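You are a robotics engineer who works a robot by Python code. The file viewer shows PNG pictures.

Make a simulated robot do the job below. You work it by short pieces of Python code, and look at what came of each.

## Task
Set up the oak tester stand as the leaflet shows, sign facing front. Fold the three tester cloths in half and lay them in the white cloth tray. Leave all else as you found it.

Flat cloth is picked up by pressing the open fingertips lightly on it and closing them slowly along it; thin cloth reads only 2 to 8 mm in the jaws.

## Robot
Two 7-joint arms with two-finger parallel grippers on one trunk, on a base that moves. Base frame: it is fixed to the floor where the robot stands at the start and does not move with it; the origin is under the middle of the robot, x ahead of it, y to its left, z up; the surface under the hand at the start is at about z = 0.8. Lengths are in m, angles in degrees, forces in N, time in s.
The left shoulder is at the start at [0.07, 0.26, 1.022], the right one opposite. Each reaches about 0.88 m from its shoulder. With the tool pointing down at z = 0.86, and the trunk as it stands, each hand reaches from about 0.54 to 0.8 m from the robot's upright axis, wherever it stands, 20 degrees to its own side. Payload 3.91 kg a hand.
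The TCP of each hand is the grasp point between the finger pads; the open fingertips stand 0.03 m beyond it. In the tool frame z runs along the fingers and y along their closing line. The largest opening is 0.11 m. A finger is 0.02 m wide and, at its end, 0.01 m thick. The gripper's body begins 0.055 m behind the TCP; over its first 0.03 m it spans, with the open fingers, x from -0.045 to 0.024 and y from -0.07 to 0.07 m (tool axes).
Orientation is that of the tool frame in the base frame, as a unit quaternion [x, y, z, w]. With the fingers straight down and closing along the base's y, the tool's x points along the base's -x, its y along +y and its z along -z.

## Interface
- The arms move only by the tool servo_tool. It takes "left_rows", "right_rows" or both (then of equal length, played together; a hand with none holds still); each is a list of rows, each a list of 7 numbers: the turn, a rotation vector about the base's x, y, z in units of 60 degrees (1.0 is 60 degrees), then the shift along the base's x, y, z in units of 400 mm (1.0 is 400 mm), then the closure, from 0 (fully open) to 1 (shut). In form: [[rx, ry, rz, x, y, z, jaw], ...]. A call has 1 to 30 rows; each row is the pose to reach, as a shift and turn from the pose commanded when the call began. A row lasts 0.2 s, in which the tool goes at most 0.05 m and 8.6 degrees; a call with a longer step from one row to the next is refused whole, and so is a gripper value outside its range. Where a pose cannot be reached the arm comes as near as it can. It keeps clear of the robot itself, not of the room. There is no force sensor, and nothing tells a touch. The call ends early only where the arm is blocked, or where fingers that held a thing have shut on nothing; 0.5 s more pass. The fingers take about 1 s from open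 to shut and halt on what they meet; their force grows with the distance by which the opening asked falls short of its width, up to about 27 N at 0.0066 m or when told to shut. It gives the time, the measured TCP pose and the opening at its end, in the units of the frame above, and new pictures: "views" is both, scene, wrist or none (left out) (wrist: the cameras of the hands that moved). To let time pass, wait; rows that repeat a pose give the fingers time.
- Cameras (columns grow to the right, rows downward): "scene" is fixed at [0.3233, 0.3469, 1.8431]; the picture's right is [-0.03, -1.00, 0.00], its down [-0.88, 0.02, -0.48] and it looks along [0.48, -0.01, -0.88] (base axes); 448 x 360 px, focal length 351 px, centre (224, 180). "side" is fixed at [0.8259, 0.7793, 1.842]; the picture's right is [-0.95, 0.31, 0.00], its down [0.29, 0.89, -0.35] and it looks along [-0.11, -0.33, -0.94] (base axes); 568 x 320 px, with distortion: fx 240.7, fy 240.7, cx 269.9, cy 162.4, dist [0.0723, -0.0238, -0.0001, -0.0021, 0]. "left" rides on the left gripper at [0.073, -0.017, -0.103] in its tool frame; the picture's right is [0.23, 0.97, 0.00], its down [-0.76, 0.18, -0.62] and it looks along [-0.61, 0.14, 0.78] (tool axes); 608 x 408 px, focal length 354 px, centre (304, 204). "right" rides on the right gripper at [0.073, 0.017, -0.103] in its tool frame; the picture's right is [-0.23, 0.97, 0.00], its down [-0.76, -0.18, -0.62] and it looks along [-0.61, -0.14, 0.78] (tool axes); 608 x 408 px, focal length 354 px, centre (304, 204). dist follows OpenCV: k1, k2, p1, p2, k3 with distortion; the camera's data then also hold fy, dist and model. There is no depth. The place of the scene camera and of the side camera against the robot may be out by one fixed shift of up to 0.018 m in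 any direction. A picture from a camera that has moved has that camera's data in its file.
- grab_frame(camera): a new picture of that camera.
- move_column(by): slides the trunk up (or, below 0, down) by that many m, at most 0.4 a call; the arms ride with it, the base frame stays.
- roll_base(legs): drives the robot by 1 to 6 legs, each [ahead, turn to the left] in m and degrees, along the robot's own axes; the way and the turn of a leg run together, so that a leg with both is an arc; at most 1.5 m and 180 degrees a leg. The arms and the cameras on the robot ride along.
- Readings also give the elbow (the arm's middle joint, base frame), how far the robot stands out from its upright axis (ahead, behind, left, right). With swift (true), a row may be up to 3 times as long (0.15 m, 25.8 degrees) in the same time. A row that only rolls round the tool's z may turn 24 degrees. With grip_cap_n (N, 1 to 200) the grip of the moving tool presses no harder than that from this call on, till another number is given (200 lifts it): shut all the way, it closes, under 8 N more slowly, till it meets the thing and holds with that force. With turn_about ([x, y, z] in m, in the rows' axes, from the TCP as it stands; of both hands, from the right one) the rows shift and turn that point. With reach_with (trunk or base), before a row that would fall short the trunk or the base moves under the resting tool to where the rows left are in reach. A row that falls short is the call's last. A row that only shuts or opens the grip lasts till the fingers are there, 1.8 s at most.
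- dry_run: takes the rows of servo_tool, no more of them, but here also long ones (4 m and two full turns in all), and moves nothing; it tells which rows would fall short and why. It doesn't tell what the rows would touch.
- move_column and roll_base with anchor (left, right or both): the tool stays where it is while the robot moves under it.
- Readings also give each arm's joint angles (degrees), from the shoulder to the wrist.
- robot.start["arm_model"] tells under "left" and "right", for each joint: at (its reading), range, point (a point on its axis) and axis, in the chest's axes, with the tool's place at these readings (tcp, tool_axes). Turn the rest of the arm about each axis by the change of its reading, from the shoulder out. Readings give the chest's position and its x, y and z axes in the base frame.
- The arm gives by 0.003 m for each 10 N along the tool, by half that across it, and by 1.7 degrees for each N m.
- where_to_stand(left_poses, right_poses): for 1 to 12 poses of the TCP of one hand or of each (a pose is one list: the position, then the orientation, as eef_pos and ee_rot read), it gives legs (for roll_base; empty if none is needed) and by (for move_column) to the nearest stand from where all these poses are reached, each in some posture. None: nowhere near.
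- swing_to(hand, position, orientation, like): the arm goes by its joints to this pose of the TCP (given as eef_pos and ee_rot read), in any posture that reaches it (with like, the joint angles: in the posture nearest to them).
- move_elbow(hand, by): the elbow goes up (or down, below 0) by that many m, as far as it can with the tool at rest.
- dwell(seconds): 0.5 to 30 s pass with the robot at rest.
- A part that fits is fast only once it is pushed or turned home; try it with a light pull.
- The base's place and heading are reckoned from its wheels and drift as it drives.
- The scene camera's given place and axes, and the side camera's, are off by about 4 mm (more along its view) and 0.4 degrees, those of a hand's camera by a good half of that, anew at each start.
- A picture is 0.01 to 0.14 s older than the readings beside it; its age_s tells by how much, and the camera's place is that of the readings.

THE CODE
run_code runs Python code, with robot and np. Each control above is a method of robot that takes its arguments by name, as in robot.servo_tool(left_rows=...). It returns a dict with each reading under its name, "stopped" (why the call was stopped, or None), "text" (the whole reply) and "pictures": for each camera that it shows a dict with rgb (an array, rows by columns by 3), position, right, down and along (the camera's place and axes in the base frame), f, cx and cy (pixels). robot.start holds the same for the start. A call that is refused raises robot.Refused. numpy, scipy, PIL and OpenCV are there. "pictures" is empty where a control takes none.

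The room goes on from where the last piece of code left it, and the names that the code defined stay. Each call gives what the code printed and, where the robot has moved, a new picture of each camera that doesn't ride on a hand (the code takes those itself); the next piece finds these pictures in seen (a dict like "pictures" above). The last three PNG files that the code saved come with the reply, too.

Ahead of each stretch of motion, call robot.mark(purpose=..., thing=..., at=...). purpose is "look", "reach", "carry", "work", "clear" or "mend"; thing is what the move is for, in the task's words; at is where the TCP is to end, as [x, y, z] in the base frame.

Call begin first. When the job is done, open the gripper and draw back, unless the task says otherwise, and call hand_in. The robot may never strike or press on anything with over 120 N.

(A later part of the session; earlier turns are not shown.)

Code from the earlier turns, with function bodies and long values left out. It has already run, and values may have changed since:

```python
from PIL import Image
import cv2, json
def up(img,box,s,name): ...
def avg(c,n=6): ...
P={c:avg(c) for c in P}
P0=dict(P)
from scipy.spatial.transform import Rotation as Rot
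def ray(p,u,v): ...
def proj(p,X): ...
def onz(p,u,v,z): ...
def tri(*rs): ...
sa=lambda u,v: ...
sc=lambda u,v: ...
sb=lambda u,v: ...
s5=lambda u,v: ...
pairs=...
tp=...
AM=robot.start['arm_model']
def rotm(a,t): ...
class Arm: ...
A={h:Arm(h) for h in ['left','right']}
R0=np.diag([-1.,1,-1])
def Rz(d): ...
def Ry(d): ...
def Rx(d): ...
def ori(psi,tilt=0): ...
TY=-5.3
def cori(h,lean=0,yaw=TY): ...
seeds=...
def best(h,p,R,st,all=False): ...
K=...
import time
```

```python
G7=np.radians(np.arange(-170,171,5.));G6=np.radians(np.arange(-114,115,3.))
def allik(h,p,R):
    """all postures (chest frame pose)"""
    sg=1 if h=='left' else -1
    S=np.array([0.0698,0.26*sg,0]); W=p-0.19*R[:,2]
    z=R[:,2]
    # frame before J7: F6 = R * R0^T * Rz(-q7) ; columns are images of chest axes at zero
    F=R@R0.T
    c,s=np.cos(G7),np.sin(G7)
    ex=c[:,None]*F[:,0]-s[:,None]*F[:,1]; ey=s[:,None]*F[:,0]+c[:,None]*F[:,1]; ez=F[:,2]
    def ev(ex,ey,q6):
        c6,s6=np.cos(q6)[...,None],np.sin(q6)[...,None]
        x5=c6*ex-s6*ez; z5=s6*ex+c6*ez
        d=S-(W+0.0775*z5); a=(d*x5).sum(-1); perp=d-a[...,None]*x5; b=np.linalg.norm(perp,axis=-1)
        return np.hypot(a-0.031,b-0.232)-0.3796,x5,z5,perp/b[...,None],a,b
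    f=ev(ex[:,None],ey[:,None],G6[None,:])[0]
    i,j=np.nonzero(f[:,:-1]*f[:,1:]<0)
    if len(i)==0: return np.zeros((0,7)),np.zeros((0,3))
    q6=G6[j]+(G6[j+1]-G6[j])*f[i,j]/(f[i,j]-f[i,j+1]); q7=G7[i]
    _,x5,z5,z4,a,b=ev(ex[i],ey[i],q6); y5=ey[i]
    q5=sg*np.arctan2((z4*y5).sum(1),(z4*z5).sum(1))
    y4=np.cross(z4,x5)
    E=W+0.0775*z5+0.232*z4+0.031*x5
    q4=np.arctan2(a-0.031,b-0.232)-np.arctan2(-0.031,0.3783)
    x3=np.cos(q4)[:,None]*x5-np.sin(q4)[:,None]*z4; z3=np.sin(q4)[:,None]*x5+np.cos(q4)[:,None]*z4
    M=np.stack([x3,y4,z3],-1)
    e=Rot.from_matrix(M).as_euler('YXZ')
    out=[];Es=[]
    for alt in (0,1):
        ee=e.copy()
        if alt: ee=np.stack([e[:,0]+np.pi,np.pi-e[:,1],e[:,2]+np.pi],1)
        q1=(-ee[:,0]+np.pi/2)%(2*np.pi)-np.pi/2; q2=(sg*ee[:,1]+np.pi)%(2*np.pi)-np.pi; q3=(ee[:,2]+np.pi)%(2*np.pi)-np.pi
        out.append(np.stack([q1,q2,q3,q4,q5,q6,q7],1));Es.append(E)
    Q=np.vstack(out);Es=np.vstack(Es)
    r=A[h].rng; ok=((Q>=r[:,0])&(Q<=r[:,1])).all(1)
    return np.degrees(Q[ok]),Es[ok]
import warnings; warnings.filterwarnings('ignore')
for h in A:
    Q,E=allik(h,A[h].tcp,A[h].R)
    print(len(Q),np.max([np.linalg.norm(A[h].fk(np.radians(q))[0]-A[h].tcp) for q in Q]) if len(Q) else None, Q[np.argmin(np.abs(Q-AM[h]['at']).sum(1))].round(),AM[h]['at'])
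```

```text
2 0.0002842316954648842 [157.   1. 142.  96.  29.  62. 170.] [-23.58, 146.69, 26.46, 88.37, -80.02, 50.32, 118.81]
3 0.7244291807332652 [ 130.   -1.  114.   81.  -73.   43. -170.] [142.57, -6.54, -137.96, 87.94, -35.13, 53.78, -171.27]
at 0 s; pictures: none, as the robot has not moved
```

```python
G7=np.radians(np.arange(-171,172,3.));G6=np.radians(np.arange(-114,115,4.))
def allik(h,p,R):
    sg=1 if h=='left' else -1
    S=np.array([0.0698,0.26*sg,0]); W=p-0.19*R[:,2]
    F=R@R0.T
    c,s=np.cos(G7),np.sin(sg*G7)
    ex=c[:,None]*F[:,0]-s[:,None]*F[:,1]; ey=s[:,None]*F[:,0]+c[:,None]*F[:,1]; ez=F[:,2]
    def ev(ex,ey,q6):
        c6,s6=np.cos(q6)[...,None],np.sin(q6)[...,None]
        x5=c6*ex-s6*ez; z5=s6*ex+c6*ez
        d=S-(W+0.0775*z5); a=(d*x5).sum(-1); perp=d-a[...,None]*x5; b=np.linalg.norm(perp,axis=-1)
        return np.hypot(a-0.031,b-0.232)-0.3796,x5,z5,perp/b[...,None],a,b
    f=ev(ex[:,None],ey[:,None],G6[None,:])[0]
    i,j=np.nonzero(f[:,:-1]*f[:,1:]<0)
    if len(i)==0: return np.zeros((0,7)),np.zeros((0,3))
    q6=G6[j]+(G6[j+1]-G6[j])*f[i,j]/(f[i,j]-f[i,j+1]); q7=G7[i]
    _,x5,z5,z4,a,b=ev(ex[i],ey[i],q6); y5=ey[i]
    q5=sg*np.arctan2((z4*y5).sum(1),(z4*z5).sum(1))
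    y4=np.cross(z4,x5)
    E=W+0.0775*z5+0.232*z4+0.031*x5
    q4=np.arctan2(a-0.031,b-0.232)-np.arctan2(-0.031,0.3783)
    x3=np.cos(q4)[:,None]*x5-np.sin(q4)[:,None]*z4; z3=np.sin(q4)[:,None]*x5+np.cos(q4)[:,None]*z4
    e=Rot.from_matrix(np.stack([x3,y4,z3],-1)).as_euler('YXZ')
    out=[];Es=[]
    for alt in (0,1):
        ee=e.copy()
        if alt: ee=np.stack([e[:,0]+np.pi,np.pi-e[:,1],e[:,2]+np.pi],1)
        q1=(-ee[:,0]+np.pi/2)%(2*np.pi)-np.pi/2; q2=(sg*ee[:,1]+np.pi)%(2*np.pi)-np.pi; q3=(sg*ee[:,2]+np.pi)%(2*np.pi)-np.pi
        out.append(np.stack([q1,q2,q3,q4,q5,q6,q7],1));Es.append(E)
    Q=np.vstack(out);Es=np.vstack(Es)
    r=A[h].rng; ok=((Q>=r[:,0])&(Q<=r[:,1])).all(1)
    return np.degrees(Q[ok]),Es[ok]
def marg(h,Q):
    r=np.degrees(A[h].rng); return np.minimum(Q-r[:,0],r[:,1]-Q).min(1)
def sols(h,p,R,st,zmin=0.93):
    bx,by,hd,tz=st; Rb=Rz(hd); o=np.array([bx,by,tz])
    Q,E=allik(h,Rb.T@(np.array(p)-o),Rb.T@R); E=E@Rb.T+o
    ok=E[:,2]>zmin
    return Q[ok],E[ok]
def best(h,p,R,st):
    Q,E=sols(h,p,R,st)
    if len(Q)==0: return (-1,None,None)
    m=marg(h,Q);i=m.argmax();return round(m[i],1),Q[i].round(),E[i].round(2)
h='right';Q,E=allik(h,A[h].tcp,A[h].R);print(len(Q),np.max([np.linalg.norm(A[h].fk(np.radians(q))[0]-A[h].tcp) for q in Q]))
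xs=np.arange(0.2,0.9,0.05);ys=np.arange(0.2,-0.81,-0.1)
for tz in (1.1,1.25,1.4):
  for name,R,z in (('vert',ori(0,0),0.87),('tilt25',ori(0,25),0.92),('cloth',cori('right',0,0),0.83)):
    print(tz,name,' '.join('%4.2f'%x for x in xs))
    for y in ys: print('%5.1f    '%y,' '.join('%4d'%best('right',(x,y,z),R,(0,0,0,tz))[0] for x in xs))
```

```text
5       -1   -1   -1   18   19   20   16   11   13   14   15   -1   -1   -1
 -0.6       17   21   27   29   26   24   16    9   13   15   -1   -1   -1   -1
 -0.7       37   37   34   29   27   20   10   13   12   -1   -1   -1   -1   -1
 -0.8       36   37   33   27   16   14   -1   -1   -1   -1   -1   -1   -1   -1
1.1 tilt25 0.20 0.25 0.30 0.35 0.40 0.45 0.50 0.55 0.60 0.65 0.70 0.75 0.80 0.85
  0.2       -1   -1   -1   -1   -1   -1   -1   -1   -1   -1   -1   -1   -1   -1
  0.1       -1   -1   -1   -1    1    3    5    4    2    1   -1   -1   -1   -1
  0.0       -1   -1   -1   -1   -1   11   16   10    5    7   14    9   -1   -1
 -0.1       -1   -1   -1   -1   -1   -1   13    4    0   10   17   22   16   -1
 -0.2       -1   -1   -1   -1   -1   -1    1   -1    7   15   22   25   25   -1
 -0.3       -1   -1   -1   -1   -1   -1    1   10   16   23   25   26   31   -1
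 -0.4       -1   -1   -1   -1   -1   -1   19   21   22   23   25   25   32   -1
 -0.5       -1   -1   -1   -1   12   21   27   23   21   25   26   28   -1   -1
 -0.6       -1   14   18   23   29   35   34   27   22   25   27   13   -1   -1
 -0.7       18   24   30   33   36   36   35   24   21   27   -1   -1   -1   -1
 -0.8       27   31   34   37   38   35   20   24   -1   -1   -1   -1   -1   -1
1.1 cloth 0.20 0.25 0.30 0.35 0.40 0.45 0.50 0.55 0.60 0.65 0.70 0.75 0.80 0.85
  0.2       -1   -1   -1   -1   -1   -1   -1   -1   -1   -1   -1   -1   -1   -1
  0.1       -1   -1    2    5    7    7    5    0   -1   -1   -1   -1   -1   -1
  0.0       -1   -1   -1   13   19   19   18   17   13    5    3   -1   -1   -1
 -0.1       -1   -1   -1   -1   19   19   21   22   22   19   14   -1   -1   -1
 -0.2       -1   -1   -1   -1   -1   20   19   18   19   19   10   18   -1   -1
 -0.3       -1   -1   -1   -1   -1   16   17   17   19   17   12   19   -1   -1
 -0.4       -1   -1   -1   -1   15   16   15   16   18   18   15   -1   -1   -1
 -0.5       -1   -1   -1   19   24   24   24   22   21   15   18   -1   -1   -1
 -0.6       18   23   28   30   29   25   25   21   15   19   -1   -1   -1   -1
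 -0.7       39   36   33   32   27   26   20   16   -1   -1   -1   -1   -1   -1
 -0.8       39   36   35   26   18   17   -1   -1   -1   -1   -1   -1   -1   -1
1.25 vert 0.20 0.25 0.30 0.35 0.40 0.45 0.50 0.55 0.60 0.65 0.70 0.75 0.80 0.85
  0.2       -1   -1   -1   -1   -1   -1   -1   -1   -1   -1   -1   -1   -1   -1
  0.1       -1   -1    2    4    4    1    4   -1   -1   -1   -1   -1   -1   -1
  0.0       -1   -1    8   15   13    7    4   10   11    6   -1   -1   -1   -1
 -0.1       -1   -1   -1   16    7    1    4   11   19   18   14   -1   -1   -1
 -0.2       -1   -1   -1   -1   -1    1   10   16   22   21   23   -1   -1   -1
 -0.3       -1   -1   -1   -1    7   13   19   22   22   22   25   -1   -1   -1
 -0.4       -1   -1   -1    9   15   22   19   23   22   21   25   -1   -1   -1
 -0.5       -1   14   20   19   15   21   22   21   21   25   -1   -1   -1   -1
 -0.6       27   31   34   22   21   20   22   21   26   -1   -1   -1   -1   -1
 -0.7       42   43   34   19   20   22   22   25   -1   -1   -1   -1   -1   -1
 -0.8       46   28   23   23   25   19   -1   -1   -1   -1   -1   -1   -1   -1
1.25 tilt25 0.20 0.25 0.30 0.35 0.40 0.45 0.50 0.55 0.60 0.65 0.70 0.75 0.80 0.85
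  0.2       -1   -1   -1   -1    0   -1   -1   -1   -1   -1   -1   -1   -1   -1
  0.1       -1   -1   -1   -1   -1    2    7    8    6    4    0   -1   -1   -1
  0.0       -1   -1   -1    1    7   10   13    8   14   16   15    9   -1   -1
 -0.1       -1   -1   -1   -1   -1   16   10    6   11   17   25   23   13   -1
 -0.2       -1   -1   -1   -1   -1   -1   -1    6   16   22   28   31   25   -1
 -0.3       -1   -1   -1   -1   -1   -1   13   19   25   30   32   33   31   -1
 -0.4       -1   -1   -1   -1   -1   11   23   28   32   33   35   38   24   -1
 -0.5       -1   -1   -1   -1   19   28   34   31   36   36   35   39   -1   -1
 -0.6       20   22   25   30   36   33   33   35   37   37   37   -1   -1   -1
 -0.7       31   34   40   46   48   35   37   36   36   23   -1   -1   -1   -1
 -0.8       38   41   46   50   36   37   32   11   -1   -1   -1   -1   -1   -1
1.25 cloth 0.20 0.25 0.30 0.35 0.40 0.45 0.50 0.55 0.60 0.65 0.70 0.75 0.80 0.85
  0.2       -1   -1   -1   -1   -1   -1   -1   -1   -1   -1   -1   -1   -1   -1
  0.1       -1   -1    2    5    6    6    3   -1   -1   -1   -1   -1   -1   -1
  0.0       -1    5   12   14   19   19   17   16    9    6   -1   -1   -1   -1
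 -0.1       -1   -1   16   18   23   25   24   24   24   17   11   -1   -1   -1
 -0.2       -1   -1   -1   15   21   20   25   23   24   23   22   -1   -1   -1
 -0.3       -1   -1   -1    5   16   21   24   24   24   23   28   -1   -1   -1
 -0.4       -1   -1   -1   22   23   25   23   25   25   23   22   -1   -1   -1
 -0.5       14   19   18   23   21   25   25   25   23   28   -1   -1   -1   -1
 -0.6       31   35   26   24   24   25   25   24   27   -1   -1   -1   -1   -1
 -0.7       47   42   26   26   26   27   27   -1   -1   -1   -1   -1   -1   -1
 -0.8       45   33   30   28   28   -1   -1   -1   -1   -1   -1   -1   -1   -1
1.4 vert 0.20 0.25 0.30 0.35 0.40 0.45 0.50 0.55 0.60 0.65 0.70 0.75 0.80 0.85
  0.2        2    0   -1   -1   -1   -1   -1   -1   -1   -1   -1   -1   -1   -1
  0.1       13   14   12    9    7    4    2   -1   -1   -1   -1   -1   -1   -1
  0.0       12   12   12   13   15   13   16   12    6   -1   -1   -1   -1   -1
 -0.1       14   13   12   12   12   14   19   25   20   -1   -1   -1   -1   -1
 -0.2       17   15   13   12   16   19   25   28   27   23   -1   -1   -1   -1
 -0.3       17   19   22   24   26   29   31   30   31   29   -1   -1   -1   -1
 -0.4       22   26   32   32   33   31   31   32   35   19   -1   -1   -1   -1
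 -0.5       32   36   39   38   36   34   32   33   33   -1   -1   -1   -1   -1
 -0.6       46   47   43   41   39   35   36   28   -1   -1   -1   -1   -1   -1
 -0.7       56   48   43   40   37   33   -1   -1   -1   -1   -1   -1   -1   -1
 -0.8       43   35   30   -1   -1   -1   -1   -1   -1   -1   -1   -1   -1   -1
1.4 tilt25 0.20 0.25 0.30 0.35 0.40 0.45 0.50 0.55 0.60 0.65 0.70 0.75 0.80 0.85
  0.2        3    4    4    4    3    1   -1   -1   -1   -1   -1   -1   -1   -1
  0.1        5    9   13   17   18   16   14   11    7   -1   -1   -1   -1   -1
  0.0        4    8   13   16   20   24   25   24   23   18    9   -1   -1   -1
 -0.1        0   13   18   21   24   26   29   32   32   32   26   -1   -1   -1
 -0.2       -1   -1   13   18   25   30   31   33   35   39   38   26   -1   -1
 -0.3       -1   -1   12   18   24   31   39   42   43   42   43   30   -1   -1
 -0.4       -1   13   18   23   29   36   44   47   45   45   43   17   -1   -1
 -0.5       19   24   28   33   38   45   53   50   49   48   33   -1   -1   -1
 -0.6       30   28   41   46   52   59   55   52   47   29   -1   -1   -1   -1
 -0.7       52   33   50   63   62   58   49   36   -1   -1   -1   -1   -1   -1
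 -0.8       58   57   53   46   36   12   -1   -1   -1   -1   -1   -1   -1   -1
1.4 cloth 0.20 0.25 0.30 0.35 0.40 0.45 0.50 0.55 0.60 0.65 0.70 0.75 0.80 0.85
  0.2        2    0   -1   -1   -1   -1   -1   -1   -1   -1   -1   -1   -1   -1
  0.1       17   14   11    9    7    4    0   -1   -1   -1   -1   -1   -1   -1
  0.0       19   19   19   20   20   18   15   10   -1   -1   -1   -1   -1   -1
 -0.1       22   20   25   24   27   29   28   23   17   -1   -1   -1   -1   -1
 -0.2       25   24   27   29   28   30   31   30   28   -1   -1   -1   -1   -1
 -0.3       25   29   33   32   32   31   33   32   33   -1   -1   -1   -1   -1
 -0.4       30   34   39   36   35   36   35   36   35   -1   -1   -1   -1   -1
 -0.5       40   43   44   40   38   38   36   38   -1   -1   -1   -1   -1   -1
 -0.6       53   51   47   43   41   38   37   -1   -1   -1   -1   -1   -1   -1
 -0.7       57   52   48   43   37   -1   -1   -1   -1   -1   -1   -1   -1   -1
 -0.8       33   22   -1   -1   -1   -1   -1   -1   -1   -1   -1   -1   -1   -1
at 0 s; pictures: none, as the robot has not moved
```

```python
def bm(h,p,Rs,st): return max(best(h,p,R,st)[0] for R in Rs)
pk=lambda t,hs=(-75,-50,-25,0):[ori(a,t) for a in hs]
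K=[('signpick','right',(0.675,-0.048,0.975),[ori(92)]),('signplace','right',(0.945,0.39,0.99),[ori(84.7)]),
('greenpick','right',(0.64,0.104,0.90),pk(20)),('redpick','right',(0.48,-0.16,0.90),pk(20)),('bluepick','right',(0.6,-0.14,0.90),pk(20)),
('h0','right',(0.912,0.529,0.93),pk(20,(-5,5))),('h4','right',(0.892,0.31,0.93),pk(20,(-5,))),('night','right',(0.71,-0.19,0.86),pk(25,(-75,-50))),('rose','right',(0.5,0.03,0.86),pk(15)),('j0','right',(0.83,0.52,0.88),pk(15,(-5,))),
('black','right',(0.998,0.676,0.90),pk(28,(10,25))),
('tealL','left',(0.645,0.62,0.83),[cori('left')]),('redR','right',(0.66,0.72,0.83),[cori('right')]),
('trayR','right',(0.91,0.69,0.95),[cori('right',25)]),('trayL','left',(0.93,0.87,0.95),[cori('left',25)]),('trayR2','right',(0.8,0.7,0.85),[cori('right',40)])]
res=[]
t=time.time()
for bx in (0.24,0.28,0.31):
  for by in (0.45,0.5,0.55,0.6):
    for hd in (0,8,16,24):
      for tz in (1.28,1.34,1.40):
        st=(bx,by,hd,tz); m=[bm(h,p,Rs,st) for n,h,p,Rs in K]
        res.append((min(m),min(m[:11]),st,m))
print(time.time()-t,[k[0] for k in K])
for key in (0,1):
    res.sort(key=lambda r:-r[key])
    for r in res[:8]: print(r[2],np.array(r[3]).round())
    print()
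```

```text
7.726877689361572 ['signpick', 'signplace', 'greenpick', 'redpick', 'bluepick', 'h0', 'h4', 'night', 'rose', 'j0', 'black', 'tealL', 'redR', 'trayR', 'trayL', 'trayR2']
(0.28, 0.5, 24, 1.4) [39. 26. 22. 31. 32. 29. 24. 50. 34. 25. 25. 15. 14. 23. 16. 22.]
(0.31, 0.6, 16, 1.4) [47. 23. 27. 38. 44. 26. 31. 47. 42. 24. 34. 13. 17. 25. 34. 30.]
(0.24, 0.55, 16, 1.34) [42. 22. 22. 40. 48. 24. 24. 49. 28. 18. 17. 14. 13. 19. 26. 24.]
(0.31, 0.55, 24, 1.4) [42. 26. 26. 29. 35. 24. 25. 51. 36. 23. 38. 13. 19. 26. 24. 29.]
(0.31, 0.5, 24, 1.4) [36. 23. 21. 30. 32. 25. 23. 47. 32. 23. 30. 17. 13. 22. 26. 22.]
(0.28, 0.55, 16, 1.4) [47. 24. 27. 37. 49. 30. 28. 55. 37. 27. 18. 16. 13. 20. 33. 22.]
(0.31, 0.6, 8, 1.34) [43. 21. 22. 43. 50. 18. 23. 52. 32. 15. 24. 14. 12. 16. 35. 25.]
(0.28, 0.55, 16, 1.34) [41. 20. 18. 34. 48. 18. 19. 46. 18. 15. 25. 15. 12. 18. 35. 25.]

(0.28, 0.6, 16, 1.4) [48. 25. 33. 39. 49. 30. 34. 40. 45. 26. 30. 11. 18. 26. 29. 30.]
(0.24, 0.6, 24, 1.4) [47. 25. 37. 39. 43. 31. 37. 25. 37. 27. 38.  2. 27. 33. -1. 37.]
(0.24, 0.55, 24, 1.4) [46. 24. 28. 36. 37. 32. 31. 50. 41. 28. 27.  7. 21. 29. -1. 30.]
(0.31, 0.55, 16, 1.4) [45. 25. 24. 33. 40. 28. 25. 54. 36. 24. 25. 17. 12. 20. 38. 22.]
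(0.31, 0.6, 24, 1.4) [44. 25. 24. 30. 41. 24. 34. 44. 37. 24. 45.  9. 23. 23. 20. 30.]
(0.28, 0.6, 24, 1.4) [45. 24. 25. 34. 42. 26. 34. 38. 35. 25. 44.  6. 25. 27. 12. 35.]
(0.31, 0.6, 16, 1.4) [47. 23. 27. 38. 44. 26. 31. 47. 42. 24. 34. 13. 17. 25. 34. 30.]
(0.28, 0.55, 24, 1.4) [43. 23. 25. 33. 36. 27. 28. 54. 36. 24. 36. 10. 19. 28. 15. 30.]
at 0 s; pictures: none, as the robot has not moved
```

```python
def state(r):
    global S
    S=r; return r
S=robot.start
def pose(h,r=None):
    r=r or S; return np.array(r[h+'_eef_pos'],float),Rot.from_quat(r[h+'_ee_rot']).as_matrix()
def show(p,name,box=None,s=2,pts=(),lines=(),grid=0):
    img=p['rgb']; H,W=img.shape[:2]; x0,y0,x1,y1=box or (0,0,W,H)
    im=cv2.resize(img[y0:y1,x0:x1],None,fx=s,fy=s,interpolation=cv2.INTER_CUBIC).copy()
    f=lambda uv:((uv-[x0,y0])*s-0.5)
    for X in pts:
        u=f(proj(p,X)[0])
        if np.abs(u).max()<1e4: cv2.drawMarker(im,(int(round(u[0])),int(round(u[1]))),(255,0,255),cv2.MARKER_CROSS,9,1)
    for L in lines:
        u=f(proj(p,L))
        if np.abs(u).max()<1e5: cv2.polylines(im,[(u*16).astype(np.int32)],False,(0,255,0),1,cv2.LINE_AA,4)
    Image.fromarray(im).save(name)
for h,n in (('right','a.png'),('left','b.png')):
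    t,R=pose(h); L=[]
    for sy in (-1,1):
        L.append([t+R@np.array(v) for v in [(0.01,sy*0.055,-0.03),(0.01,sy*0.055,0.03),(-0.01,sy*0.055,0.03),(-0.01,sy*0.055,-0.03)]])
        L.append([t+R@np.array(v) for v in [(0.01,sy*0.055,0.03),(0.01,sy*0.065,0.03),(0.01,sy*0.065,0.0)]])
    show(P0[h],n,(0,0,608,330),2.5,lines=L)
    print(R.T@(P0[h]['position']-t),R.T@P0[h]['right'],R.T@P0[h]['along'])
show(P0['right'],'c.png',(150,90,480,300),4)
```

```text
[ 0.072   0.0167 -0.1031] [-0.229   0.9735  0.0001] [-0.6071 -0.1428  0.7816]
[ 0.0716 -0.0155 -0.103 ] [ 0.2243  0.9746 -0.0001] [-0.6081  0.1401  0.7813]
at 0 s; pictures: a.png, b.png, c.png
```

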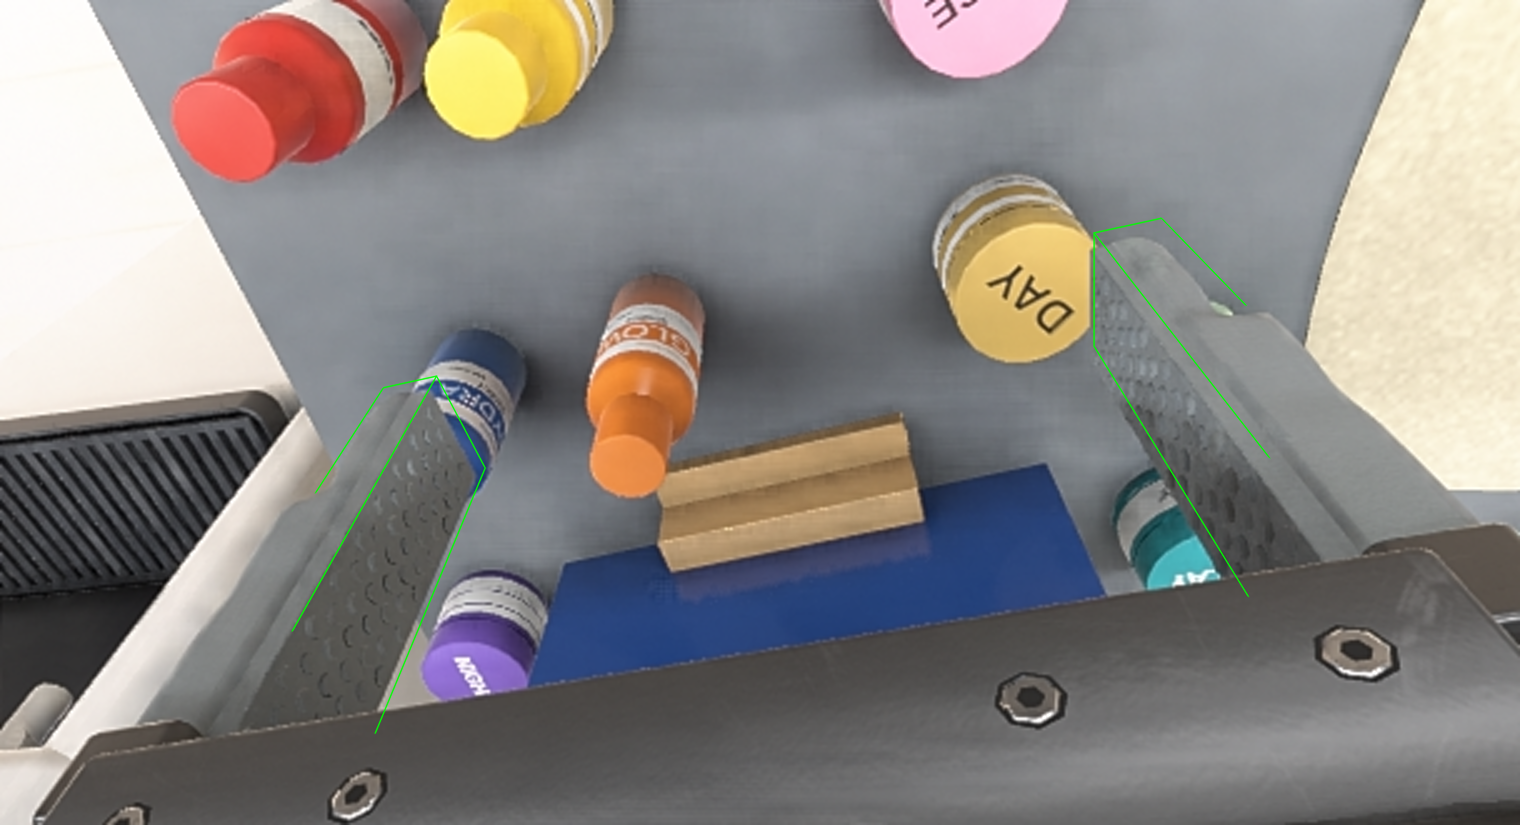

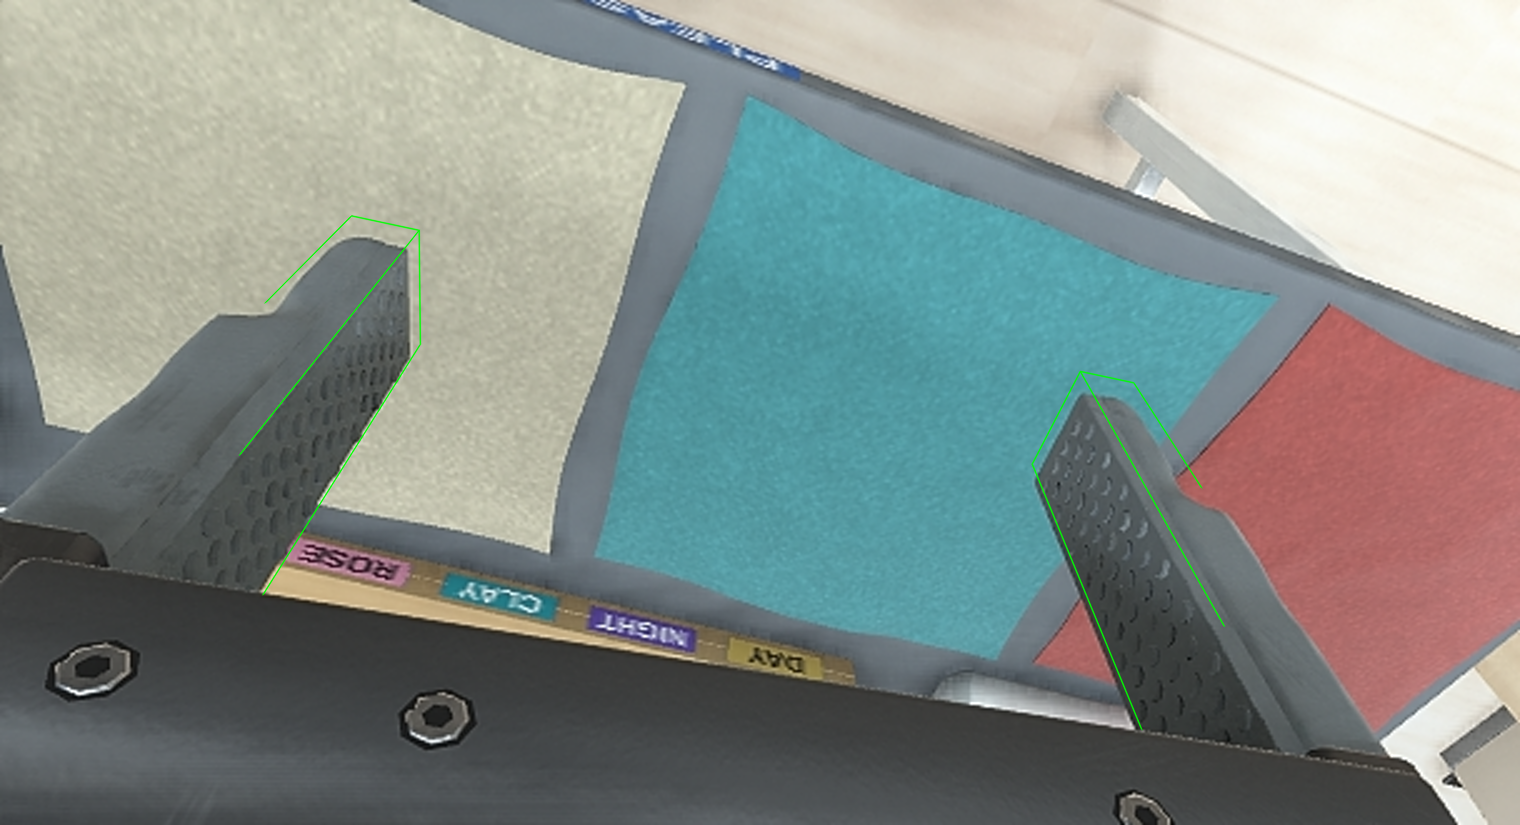

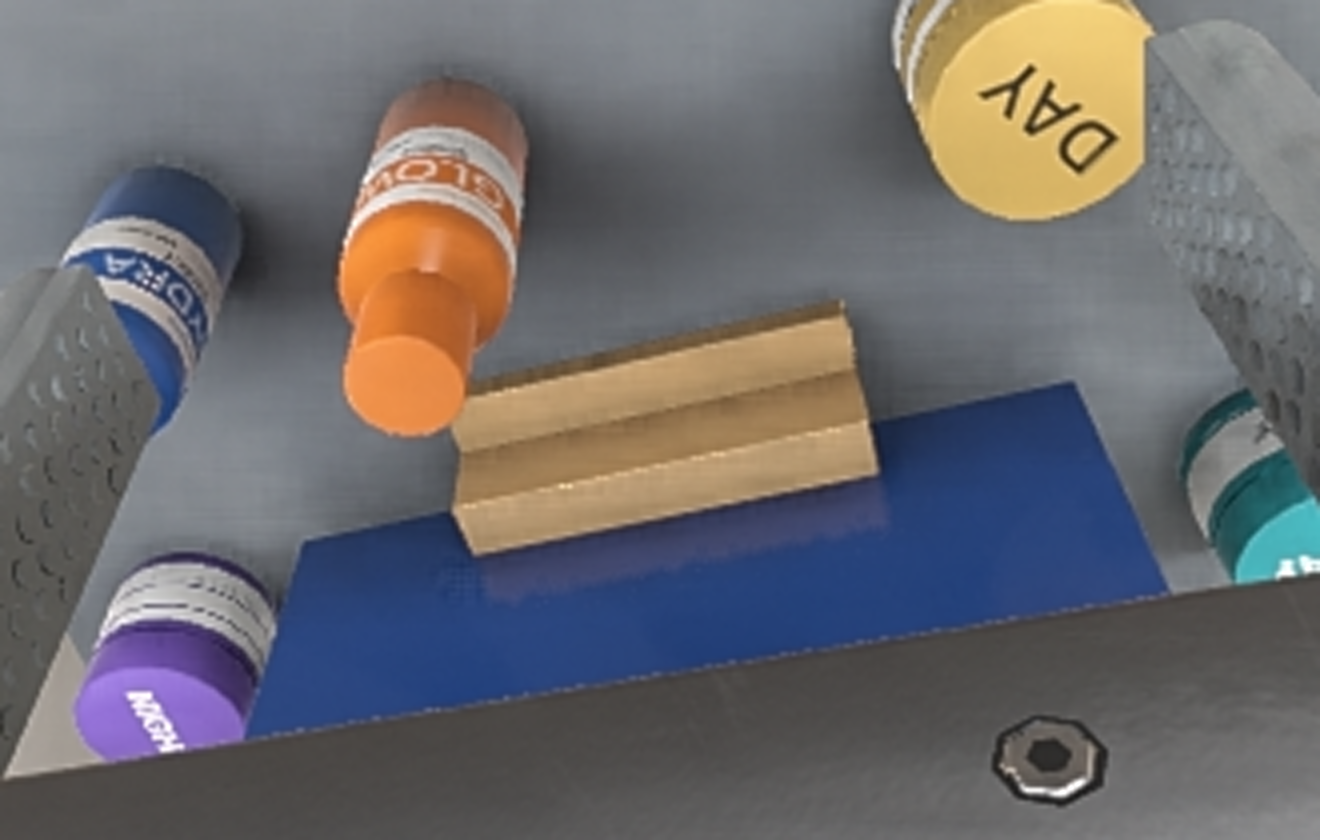

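```python
from scipy.optimize import least_squares
def corr(p,dr,dt):
    """dr,dt in the camera's own axes"""
    M=np.stack([p['right'],p['down'],p['along']],1); u,_,vt=np.linalg.svd(M); M=u@vt
    M2=M@Rot.from_rotvec(dr).as_matrix(); q=dict(p)
    q['right'],q['down'],q['along']=M2.T; q['position']=np.array(p['position'])+M@dt; return q
s4=lambda u,v:(u/4,140+v/4); w25=lambda u,v:(u/2.5,v/2.5); rc=lambda u,v:(150+u/4,90+v/4)
O={}
for k,(a,b) in pairs.items(): O[k]=[('scene',sa(*a)),('side',sc(*b))]
O['tealBL']+=[('left',w25(997,660))];O['tealBR']+=[('left',w25(595,557))];O['beigeBL']+=[('left',w25(550,554))];O['redBR']+=[('left',w25(1033,662))]
O['redFR']=[('scene',s4(387,623)),('side',sc(890,577)),('left',w25(1329,304))]
O['redFL']=[('scene',s4(46,597)),('side',sc(1005,962))]
O['redBL']=[('scene',s4(165,276)),('side',sc(622,1047)),('left',w25(1373,733))]
O['tealFL']=[('scene',s4(421,618)),('side',sc(872,546)),('left',w25(1276,295))]
O['tealFR']=[('side',sc(778,229)),('left',w25(747,96))]
O['beigeFL']=[('side',sc(765,199)),('left',w25(685,84))]
O['beigeBR']=[('scene',s4(1157,337)),('side',sb(560,778)),('left',w25(46,424))]
O['beigeFR']=[('scene',s4(1157,672)),('side',sb(906,724))]
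O['pink']=[('scene',s5(423,940)),('side',sb(804,541))]
O['day']=[('scene',s5(384,787)),('side',sb(697,578)),('right',rc(1043,108))]
O['teal']=[('scene',s5(248,582)),('side',sb(547,697))]
O['green']=[('scene',s5(277,673)),('side',sb(650,631))]
O['purple']=[('side',sb(446,374)),('right',rc(163,718)),('scene',s5(729,588))]
O['yellow']=[('scene',s5(665,935)),('right',w25(477,84))]
O['orange']=[('side',sb(644,398)),('right',rc(404,386))]
O['signL']=[('scene',s5(398,563)),('side',sb(573,499))];O['signR']=[('scene',s5(765,540)),('side',sb(474,263))]
O['signBL']=[('scene',s5(325,655)),('side',sb(578,655)),('right',rc(1074,381))]
O['holdL']=[('scene',s5(413,702)),('side',sb(601,594)),('right',rc(843,302))]
O['holdTL']=[('scene',s5(415,636)),('right',rc(879,473))]
O['holdTR']=[('scene',s5(581,629)),('right',rc(476,556))]
names=list(O); cams=['scene','side','left','right']
X0=np.array([tri(*[ray(P0[c],*uv) for c,uv in O[k]])[0] for k in names])
def camsof(x):
    C={}
    for i,c in enumerate(cams):
        C[c]=corr(P0[c],x[6*i:6*i+3],x[6*i+3:6*i+6])
        if i<2: C[c]['position']=C[c]['position']+x[24:27]
    return C
def fun(x):
    C=camsof(x);X=x[28:].reshape(-1,3);r=[]
    for k,Xk in zip(names,X):
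        for c,uv in O[k]: r+=list((proj(C[c],Xk)[0]-uv)/(0.35 if c in('scene','side') else 0.7))
        if k[:-2] in('red','teal','beige') or k=='holdL': r.append((Xk[2]-x[27]-(0.001 if k!='holdL' else 0))/0.001)
    for i in range(4):
        k=1 if i<2 else 0.5
        r+=list(x[6*i:6*i+3]/np.radians(0.3*k))+list(x[6*i+3:6*i+6]/(np.array([0.0025,0.0025,0.005])*k))
    r+=list(x[24:27]/0.009)+[(x[27]-0.8)/0.003]
    return np.array(r)
sol=least_squares(fun,np.r_[np.zeros(27),0.8,X0.ravel()],loss='soft_l1',x_scale=0.01)
x=sol.x;C0=camsof(x);W0=dict(zip(names,x[28:].reshape(-1,3)));xBA0=x.copy()
print(sol.cost,x[:24].reshape(4,6),x[24:28],sep='\n')
for k in names: print(k,W0[k],[np.round(proj(C0[c],W0[k])[0]-uv,1).tolist() for c,uv in O[k]])
print('signBR',onz(C0['right'],*rc(302,542),W0['signBL'][2]))
print('red',onz(C0['right'],*w25(225,131),W0['orange'][2]))
print('blue',onz(C0['side'],*sb(607,328),W0['orange'][2]))
```

```text
32.78698903258748
[[ 0.0005 -0.0034  0.0015 -0.0002  0.0003 -0.0018]
 [-0.0032  0.0028 -0.0027 -0.0002  0.0004  0.0023]
 [ 0.0022 -0.0007  0.0001  0.0002 -0.0008 -0.    ]
 [-0.0007 -0.0005  0.0008 -0.      0.0009  0.0005]]
[-0.0029  0.0044 -0.006   0.8008]
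BL [0.9778 0.5588 0.8614] [[0.0, -0.0], [0.0, 0.0]]
BR [0.9471 0.2188 0.8602] [[-0.0, 0.0], [-0.0, -0.0]]
UFL [0.8691 0.5676 0.865 ] [[-0.1, 0.1], [-0.1, -0.1]]
UFR [0.8374 0.2287 0.8604] [[-0.0, 0.0], [-0.0, -0.0]]
LFL [0.7873 0.5744 0.8308] [[0.1, -0.1], [0.2, 0.1]]
LFR [0.7565 0.2372 0.8304] [[-0.0, 0.0], [-0.0, -0.0]]
h0 [0.9073 0.5293 0.8619] [[0.0, -0.0], [0.1, 0.0]]
h1 [0.902  0.4759 0.8626] [[0.0, -0.0], [0.1, 0.0]]
h2 [0.8977 0.4218 0.8617] [[0.0, -0.0], [0.1, 0.0]]
h3 [0.8927 0.3678 0.8613] [[0.1, -0.1], [0.1, 0.1]]
h4 [0.8877 0.314  0.8617] [[0.1, -0.1], [0.2, 0.1]]
h5 [0.8832 0.2604 0.861 ] [[0.1, -0.1], [0.1, 0.1]]
j0 [0.8259 0.5217 0.8319] [[0.1, -0.1], [0.1, 0.1]]
j1 [0.8188 0.4419 0.8322] [[0.1, -0.1], [0.1, 0.1]]
j2 [0.8122 0.3623 0.8301] [[0.0, -0.0], [0.1, 0.0]]
j3 [0.8054 0.282  0.8292] [[0.1, -0.1], [0.1, 0.1]]
s0 [0.9504 0.4917 0.8626] [[0.1, -0.1], [0.2, 0.1]]
s1 [0.9322 0.2893 0.8611] [[-0.1, 0.1], [-0.1, -0.1]]
blackcap [0.993  0.6753 0.8907] [[-0.3, 0.3], [-0.7, -0.3]]
tealBL [0.7679 0.6608 0.8023] [[0.1, -0.1], [-0.2, 0.1], [0.4, -0.9]]
tealBR [0.7416 0.4125 0.802 ] [[-0.0, 0.0], [-0.2, -0.1], [0.1, -0.2]]
beigeBL [0.7446 0.3881 0.8022] [[0.1, 0.1], [-0.2, 0.1], [0.1, -0.2]]
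redBR [0.7668 0.6844 0.8018] [[0.0, 0.0], [-0.5, -0.2], [0.6, -0.1]]
redFR [0.5168 0.7143 0.802 ] [[-0.4, -0.1], [-0.3, -0.1], [-0.1, -0.5]]
redFL [0.5418 0.9612 0.8019] [[0.2, -0.1], [0.3, 0.2]]
redBL [0.7916 0.9323 0.8016] [[-0.3, 0.4], [0.2, -0.0], [-3.7, 3.8]]
tealFL [0.5191 0.6898 0.8015] [[-0.1, 0.1], [-0.2, -0.3], [0.1, 0.1]]
tealFR [0.4918 0.4429 0.8016] [[0.1, -0.3], [0.1, 0.2]]
beigeFL [0.4929 0.4186 0.8018] [[0.2, 0.1], [-0.2, 0.1]]
beigeBR [0.7162 0.1392 0.8018] [[-0.1, 0.2], [-0.1, 0.2], [-0.3, 0.2]]
beigeFR [0.4675 0.1685 0.8017] [[-0.2, 0.0], [-0.1, -0.4]]
pink [0.4974 0.0318 0.8414] [[0.1, -0.1], [0.4, 0.2]]
day [0.5823 0.0383 0.8428] [[0.3, -0.2], [-0.1, 0.1], [0.2, -0.2]]
teal [0.7097 0.0993 0.8412] [[0.0, -0.0], [0.0, 0.0]]
green [0.6358 0.1027 0.8887] [[-0.0, 0.0], [-0.1, -0.0]]
purple [ 0.7012 -0.1906  0.8422] [[0.2, -0.4], [-0.3, -0.3], [-0.3, -1.4]]
yellow [ 0.4854 -0.0778  0.8926] [[0.1, 0.5], [0.1, 0.2]]
orange [ 0.583  -0.079   0.8918] [[0.0, 0.0], [-0.0, 0.0]]
signL [0.6687 0.0499 0.9664] [[-0.1, 0.1], [-0.2, -0.2]]
signR [ 0.6765 -0.1497  0.9661] [[-0.0, 0.0], [-0.0, -0.0]]
signBL [0.6742 0.0496 0.8075] [[0.1, -0.2], [0.2, 0.1], [0.0, -0.1]]
holdL [ 0.6438 -0.0012  0.8007] [[0.2, 0.2], [-0.2, 0.1], [0.2, 0.1]]
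holdTL [ 0.6774 -0.0005  0.8251] [[-0.2, 0.2], [-0.2, 0.3]]
holdTR [ 0.678  -0.1005  0.8285] [[-0.2, 0.1], [-0.3, 0.2]]
signBR [ 0.6807 -0.1507  0.8075]
red [ 0.4817 -0.1331  0.8918]
blue [ 0.5897 -0.1454  0.8918]
at 0 s; pictures: none, as the robot has not moved
```

```python
ST=(0.28,0.56,17,1.40); st0=(0,0,0,1.022)
def fam(h,p,R,st,n=5,mm=8):
    Q,E=sols(h,p,R,st,zmin=0.9); m=marg(h,Q); ok=m>mm; Q,E,m=Q[ok],E[ok],m[ok]
    if len(Q)==0: print('    none');return
    o=np.argsort(Q[:,2]); 
    for i in o[np.unique(np.linspace(0,len(o)-1,n).astype(int))]: print('    ',Q[i].round(),round(m[i]),E[i].round(2))
for n,p,R,st in [('sign now +',(0.678,-0.05,0.956),ori(92),st0),('sign now -',(0.678,-0.05,0.956),ori(-88),st0),('sign now up+',(0.678,-0.05,0.956),ori(92),(0,0,0,1.25)),('sign later',(0.678,-0.05,0.956),ori(92),ST),
  ('slot+',(0.941,0.39,0.985),ori(84.7),ST),('slot-',(0.941,0.39,0.985),ori(-95.3),ST),('orange',(0.583,-0.079,0.9),ori(-30,20),ST),('green',(0.636,0.103,0.9),ori(-20,20),ST),('h0',(0.907,0.529,0.93),ori(-5,20),ST),('black',(0.993,0.675,0.9),ori(10,28),ST),('night',(0.70,-0.19,0.85),ori(-50,20),ST),('j3',(0.805,0.282,0.87),ori(-5,20),ST)]:
    print(n);fam('right',p,R,st,7)
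```

```text
sign now +
    none
sign now -
    none
sign now up+
     [ 72. -13.  -0.  20. -62. -94. -18.] 10 [ 0.43 -0.18  1.16]
     [ 69. -14.   3.  25. -59. -98. -21.] 9 [ 0.42 -0.17  1.15]
     [  67.  -14.    4.   28.  -57. -101.  -24.] 9 [ 0.42 -0.17  1.14]
     [  66.  -15.    5.   31.  -54. -103.  -27.] 8 [ 0.42 -0.17  1.13]
sign later
     [  89.   98. -131.   89.  -47.    1.    6.] 16 [ 0.5  -0.04  1.38]
     [  3.  97. -62.  91. -31.   6.  15.] 50 [ 0.55 -0.03  1.42]
     [-39. 104. -36.  92. -14.   9.  24.] 27 [ 0.59 -0.01  1.44]
     [-57.  73.  33.  86. -64.  -7.  -3.] 9 [ 0.47 -0.04  1.33]
     [ 69.  38. 116.  83.  75. -15.  72.] 9 [0.74 0.16 1.29]
     [ 83.  44. 127.  87.  57.  -3.  63.] 20 [0.74 0.14 1.35]
     [ 99.  54. 138.  90.  35.   5.  51.] 9 [0.72 0.09 1.41]
slot+
     [  94.   30. -137.   76.  -47.   13.   72.] 10 [0.8  0.27 1.4 ]
     [  89.   33. -125.   74.  -56.    9.   66.] 22 [0.79 0.25 1.38]
     [  83.   35. -111.   71.  -65.    3.   60.] 19 [0.79 0.24 1.35]
     [ 76.  36. -95.  68. -74.  -5.  54.] 10 [0.78 0.23 1.32]
     [ 84. -14. 112.  71.  65.   2. 144.] 9 [0.76 0.5  1.35]
     [ 89. -12. 124.  73.  57.   8. 138.] 11 [0.77 0.49 1.37]
     [ 93.  -9. 134.  75.  47.  13. 132.] 13 [0.77 0.48 1.4 ]
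slot-
     [  94.   30. -137.   76.  -47.   13. -108.] 10 [0.8  0.27 1.4 ]
     [  89.   33. -125.   74.  -56.    9. -114.] 22 [0.79 0.25 1.38]
     [  83.   35. -111.   71.  -65.    3. -120.] 19 [0.79 0.24 1.35]
     [  76.   36.  -95.   68.  -74.   -5. -126.] 10 [0.78 0.23 1.32]
     [ 84. -14. 112.  71.  65.   2. -36.] 9 [0.76 0.5  1.35]
     [ 89. -12. 124.  73.  57.   8. -42.] 11 [0.77 0.49 1.37]
     [ 93.  -9. 134.  75.  47.  13. -48.] 13 [0.77 0.48 1.4 ]
orange
     [ 121.  139. -137.   94.  -45.  -25.   87.] 8 [0.29 0.01 1.24]
     [-39.  27.  64.  90. -68. -40.  69.] 16 [0.3  0.09 1.14]
     [  11.   14.   92.   92.   56.  -93. -102.] 22 [0.52 0.24 1.05]
     [ 13.  11.  99.  96.  24. -93. -78.] 22 [0.53 0.26 1.04]
     [ 16.  11. 109.  96. -10. -92. -54.] 23 [0.54 0.26 1.04]
     [ 17.  13. 117.  94. -39. -93. -33.] 22 [0.54 0.25 1.05]
     [ 16.  18. 124.  89. -74. -94.  -6.] 10 [0.54 0.22 1.06]
green
     [-14.  86. -60. 118.   1. -43. 123.] 26 [ 0.54 -0.03  1.35]
     [-55.  58.  12. 118. -30. -45. 108.] 11 [ 0.38 -0.02  1.26]
     [-35.  25.  42. 116. -70. -53.  90.] 14 [0.31 0.11 1.11]
     [  8. -12.  74. 117.  37. -92. -75.] 11 [0.46 0.4  1.03]
     [ 16. -15.  90. 118.   5. -92. -60.] 8 [0.5  0.43 1.04]
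     [ 26. -12. 109. 118. -32. -92. -42.] 11 [0.56 0.43 1.06]
     [ 36.  -3. 129. 115. -73. -95. -24.] 11 [0.62 0.39 1.08]
h0
     [ 68.  23. -96.  77. -65. -36. 162.] 10 [0.78 0.32 1.26]
     [ 25.   1. -28.  79.  57. -87.  -9.] 24 [0.6  0.39 1.07]
     [ 23.   5. -26.  84.  28. -89.  18.] 26 [0.59 0.37 1.06]
     [ 34.  11. -22.  75. -75. -81. 114.] 9 [0.66 0.34 1.11]
     [ 22.   6. -19.  85.  -9. -89.  48.] 26 [0.6  0.35 1.06]
     [ 24.   7. -15.  84. -31. -89.  66.] 26 [0.61 0.35 1.07]
     [ 27.   7. -14.  81. -51. -88.  84.] 27 [0.62 0.35 1.08]
black
     [  71.  -11. -139.   26.  -36.    2.  156.] 8 [0.72 0.52 1.26]
     [  67.   -9. -112.   20.  -41.  -11.  132.] 14 [0.72 0.51 1.24]
     [ 62.  -4. -84.  23. -39. -29. 108.] 19 [0.72 0.49 1.23]
     [ 54.  -2. -57.  31. -28. -47.  81.] 21 [0.71 0.46 1.19]
     [ 48.  -3. -41.  36. -14. -55.  57.] 20 [0.69 0.46 1.16]
     [ 44.  -7. -29.  38.   3. -57.  33.] 16 [0.67 0.47 1.15]
     [ 43. -14. -13.  34.  21. -52.   6.] 9 [0.65 0.51 1.16]
night
     [  29.   76. -115.   52.    1.    7.  162.] 10 [ 0.57 -0.    1.29]
     [-21.  68. -14.  48. -31.  -2. 117.] 45 [ 0.5  -0.01  1.25]
     [-17.  50.  40.  43. -45. -32.  69.] 39 [0.47 0.03 1.17]
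     [ -4.  36.  72.  48. -30. -57.  24.] 46 [0.49 0.1  1.11]
     [ 11.  30.  85.  52.   4. -64. -24.] 50 [0.54 0.14 1.1 ]
     [ 26.  35. 100.  47.  34. -55. -69.] 45 [0.61 0.14 1.13]
     [  42.   48.  137.   43.   45.  -25. -117.] 10 [0.65 0.09 1.21]
j3
     [  76.   51. -138.  103.  -23.  -39.  153.] 9 [0.74 0.14 1.31]
     [  8.  49. -29. 101. -56. -54. 114.] 28 [0.56 0.09 1.15]
     [ -3.  17.  18. 100. -63. -73.  72.] 21 [0.47 0.22 1.04]
     [  3.  -8.  25. 102.  40. -80. -45.] 15 [0.46 0.38 1.03]
     [ -2.   8.  27. 101. -51. -78.  48.] 31 [0.45 0.27 1.03]
     [ -3.   0.  29. 103. -24. -81.  18.] 23 [0.44 0.32 1.02]
     [  76.   -8.  138.  103.   33.  -42. -153.] 9 [0.76 0.47 1.29]
at 0 s; pictures: none, as the robot has not moved
```

```python
def drive_end(legs,s=(0.002,0.0025,0)):
    x,y,h=s[0],s[1],np.radians(s[2])
    for d,t in legs:
        t=np.radians(t); c=d if abs(t)<1e-9 else d*np.sin(t/2)/(t/2)
        x+=c*np.cos(h+t/2);y+=c*np.sin(h+t/2);h+=t
    return np.array([x,y,np.degrees(h)])
mk=lambda v:[[0.1,v[0]],[v[1],0],[0.1,17-v[0]]]
v=least_squares(lambda v:drive_end(mk(v))[:2]-[0.28,0.56],[70,0.45]).x
legs=[[round(float(a),4),round(float(b),2)] for a,b in mk(v)];print(legs,drive_end(legs))
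robot.mark(purpose='reach',thing='sign',at=[0.678,-0.05,0.956])
r=state(robot.move_column(by=0.375));print(r['text'])
r=state(robot.roll_base(legs=legs));print(r['text'])
P={c:avg(c) for c in ['scene','side','left','right']};P1=dict(P);S1=S
show(P['right'],'a.png');show(P['left'],'b.png')
```

```text
[[0.1, 72.77], [0.4547, 0.0], [0.1, -55.77]] [ 0.28  0.56 17.  ]
time: 5.0
left_eef_pos: [0.4788, 0.4438, 1.4396]
left_ee_rot: [0.0, 1.0, 0.0, -0.001]
left_finger_gap: 0.1098
left_joint angles: [-23.7, 146.5, 26.6, 88.5, -79.9, 50.1, 119.0]
left_elbow: [0.226, 0.457, 1.682]
right_eef_pos: [0.5269, -0.0287, 1.3563]
right_ee_rot: [0.0, 1.0, 0.0, 0.0]
right_finger_gap: 0.1098
right_joint angles: [142.5, -6.6, -138.1, 88.0, -35.0, 53.7, -171.2]
right_elbow: [0.316, -0.196, 1.68]
trunk travel left (down, up): [-0.907, 0.033]
robot x, y, heading: [0.002, 0.0025, 0.0]
stands out: [0.57, 0.28, 0.54, 0.32]
chest position: [0.0002, 0.0003, 1.3973]
chest axes: [[1.0, 0.0, -0.0001], [0.0, 1.0, -0.0002], [0.0001, 0.0002, 1.0]]
time: 14.0
left_eef_pos: [0.5082, 1.1639, 1.441]
left_ee_rot: [-0.196, 0.981, 0.0, -0.001]
left_finger_gap: 0.1098
left_joint angles: [-23.6, 146.7, 26.5, 88.3, -80.0, 50.3, 118.8]
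left_elbow: [0.268, 1.079, 1.683]
right_eef_pos: [0.7333, 0.7463, 1.3563]
right_ee_rot: [-0.195, 0.981, 0.0, 0.0]
right_finger_gap: 0.1098
right_joint angles: [142.6, -6.6, -138.0, 88.0, -35.0, 53.8, -171.2]
right_elbow: [0.601, 0.511, 1.68]
trunk travel left (down, up): [-0.907, 0.033]
robot x, y, heading: [0.236, 0.5709, 22.4]
stands out: [0.58, 0.28, 0.54, 0.32]
chest position: [0.2361, 0.5713, 1.3972]
chest axes: [[0.9237, 0.3831, -0.0007], [-0.3831, 0.9237, 0.0004], [0.0008, 0.0, 1.0]]
at 14 s; pictures: scene, side, a.png, b.png
```

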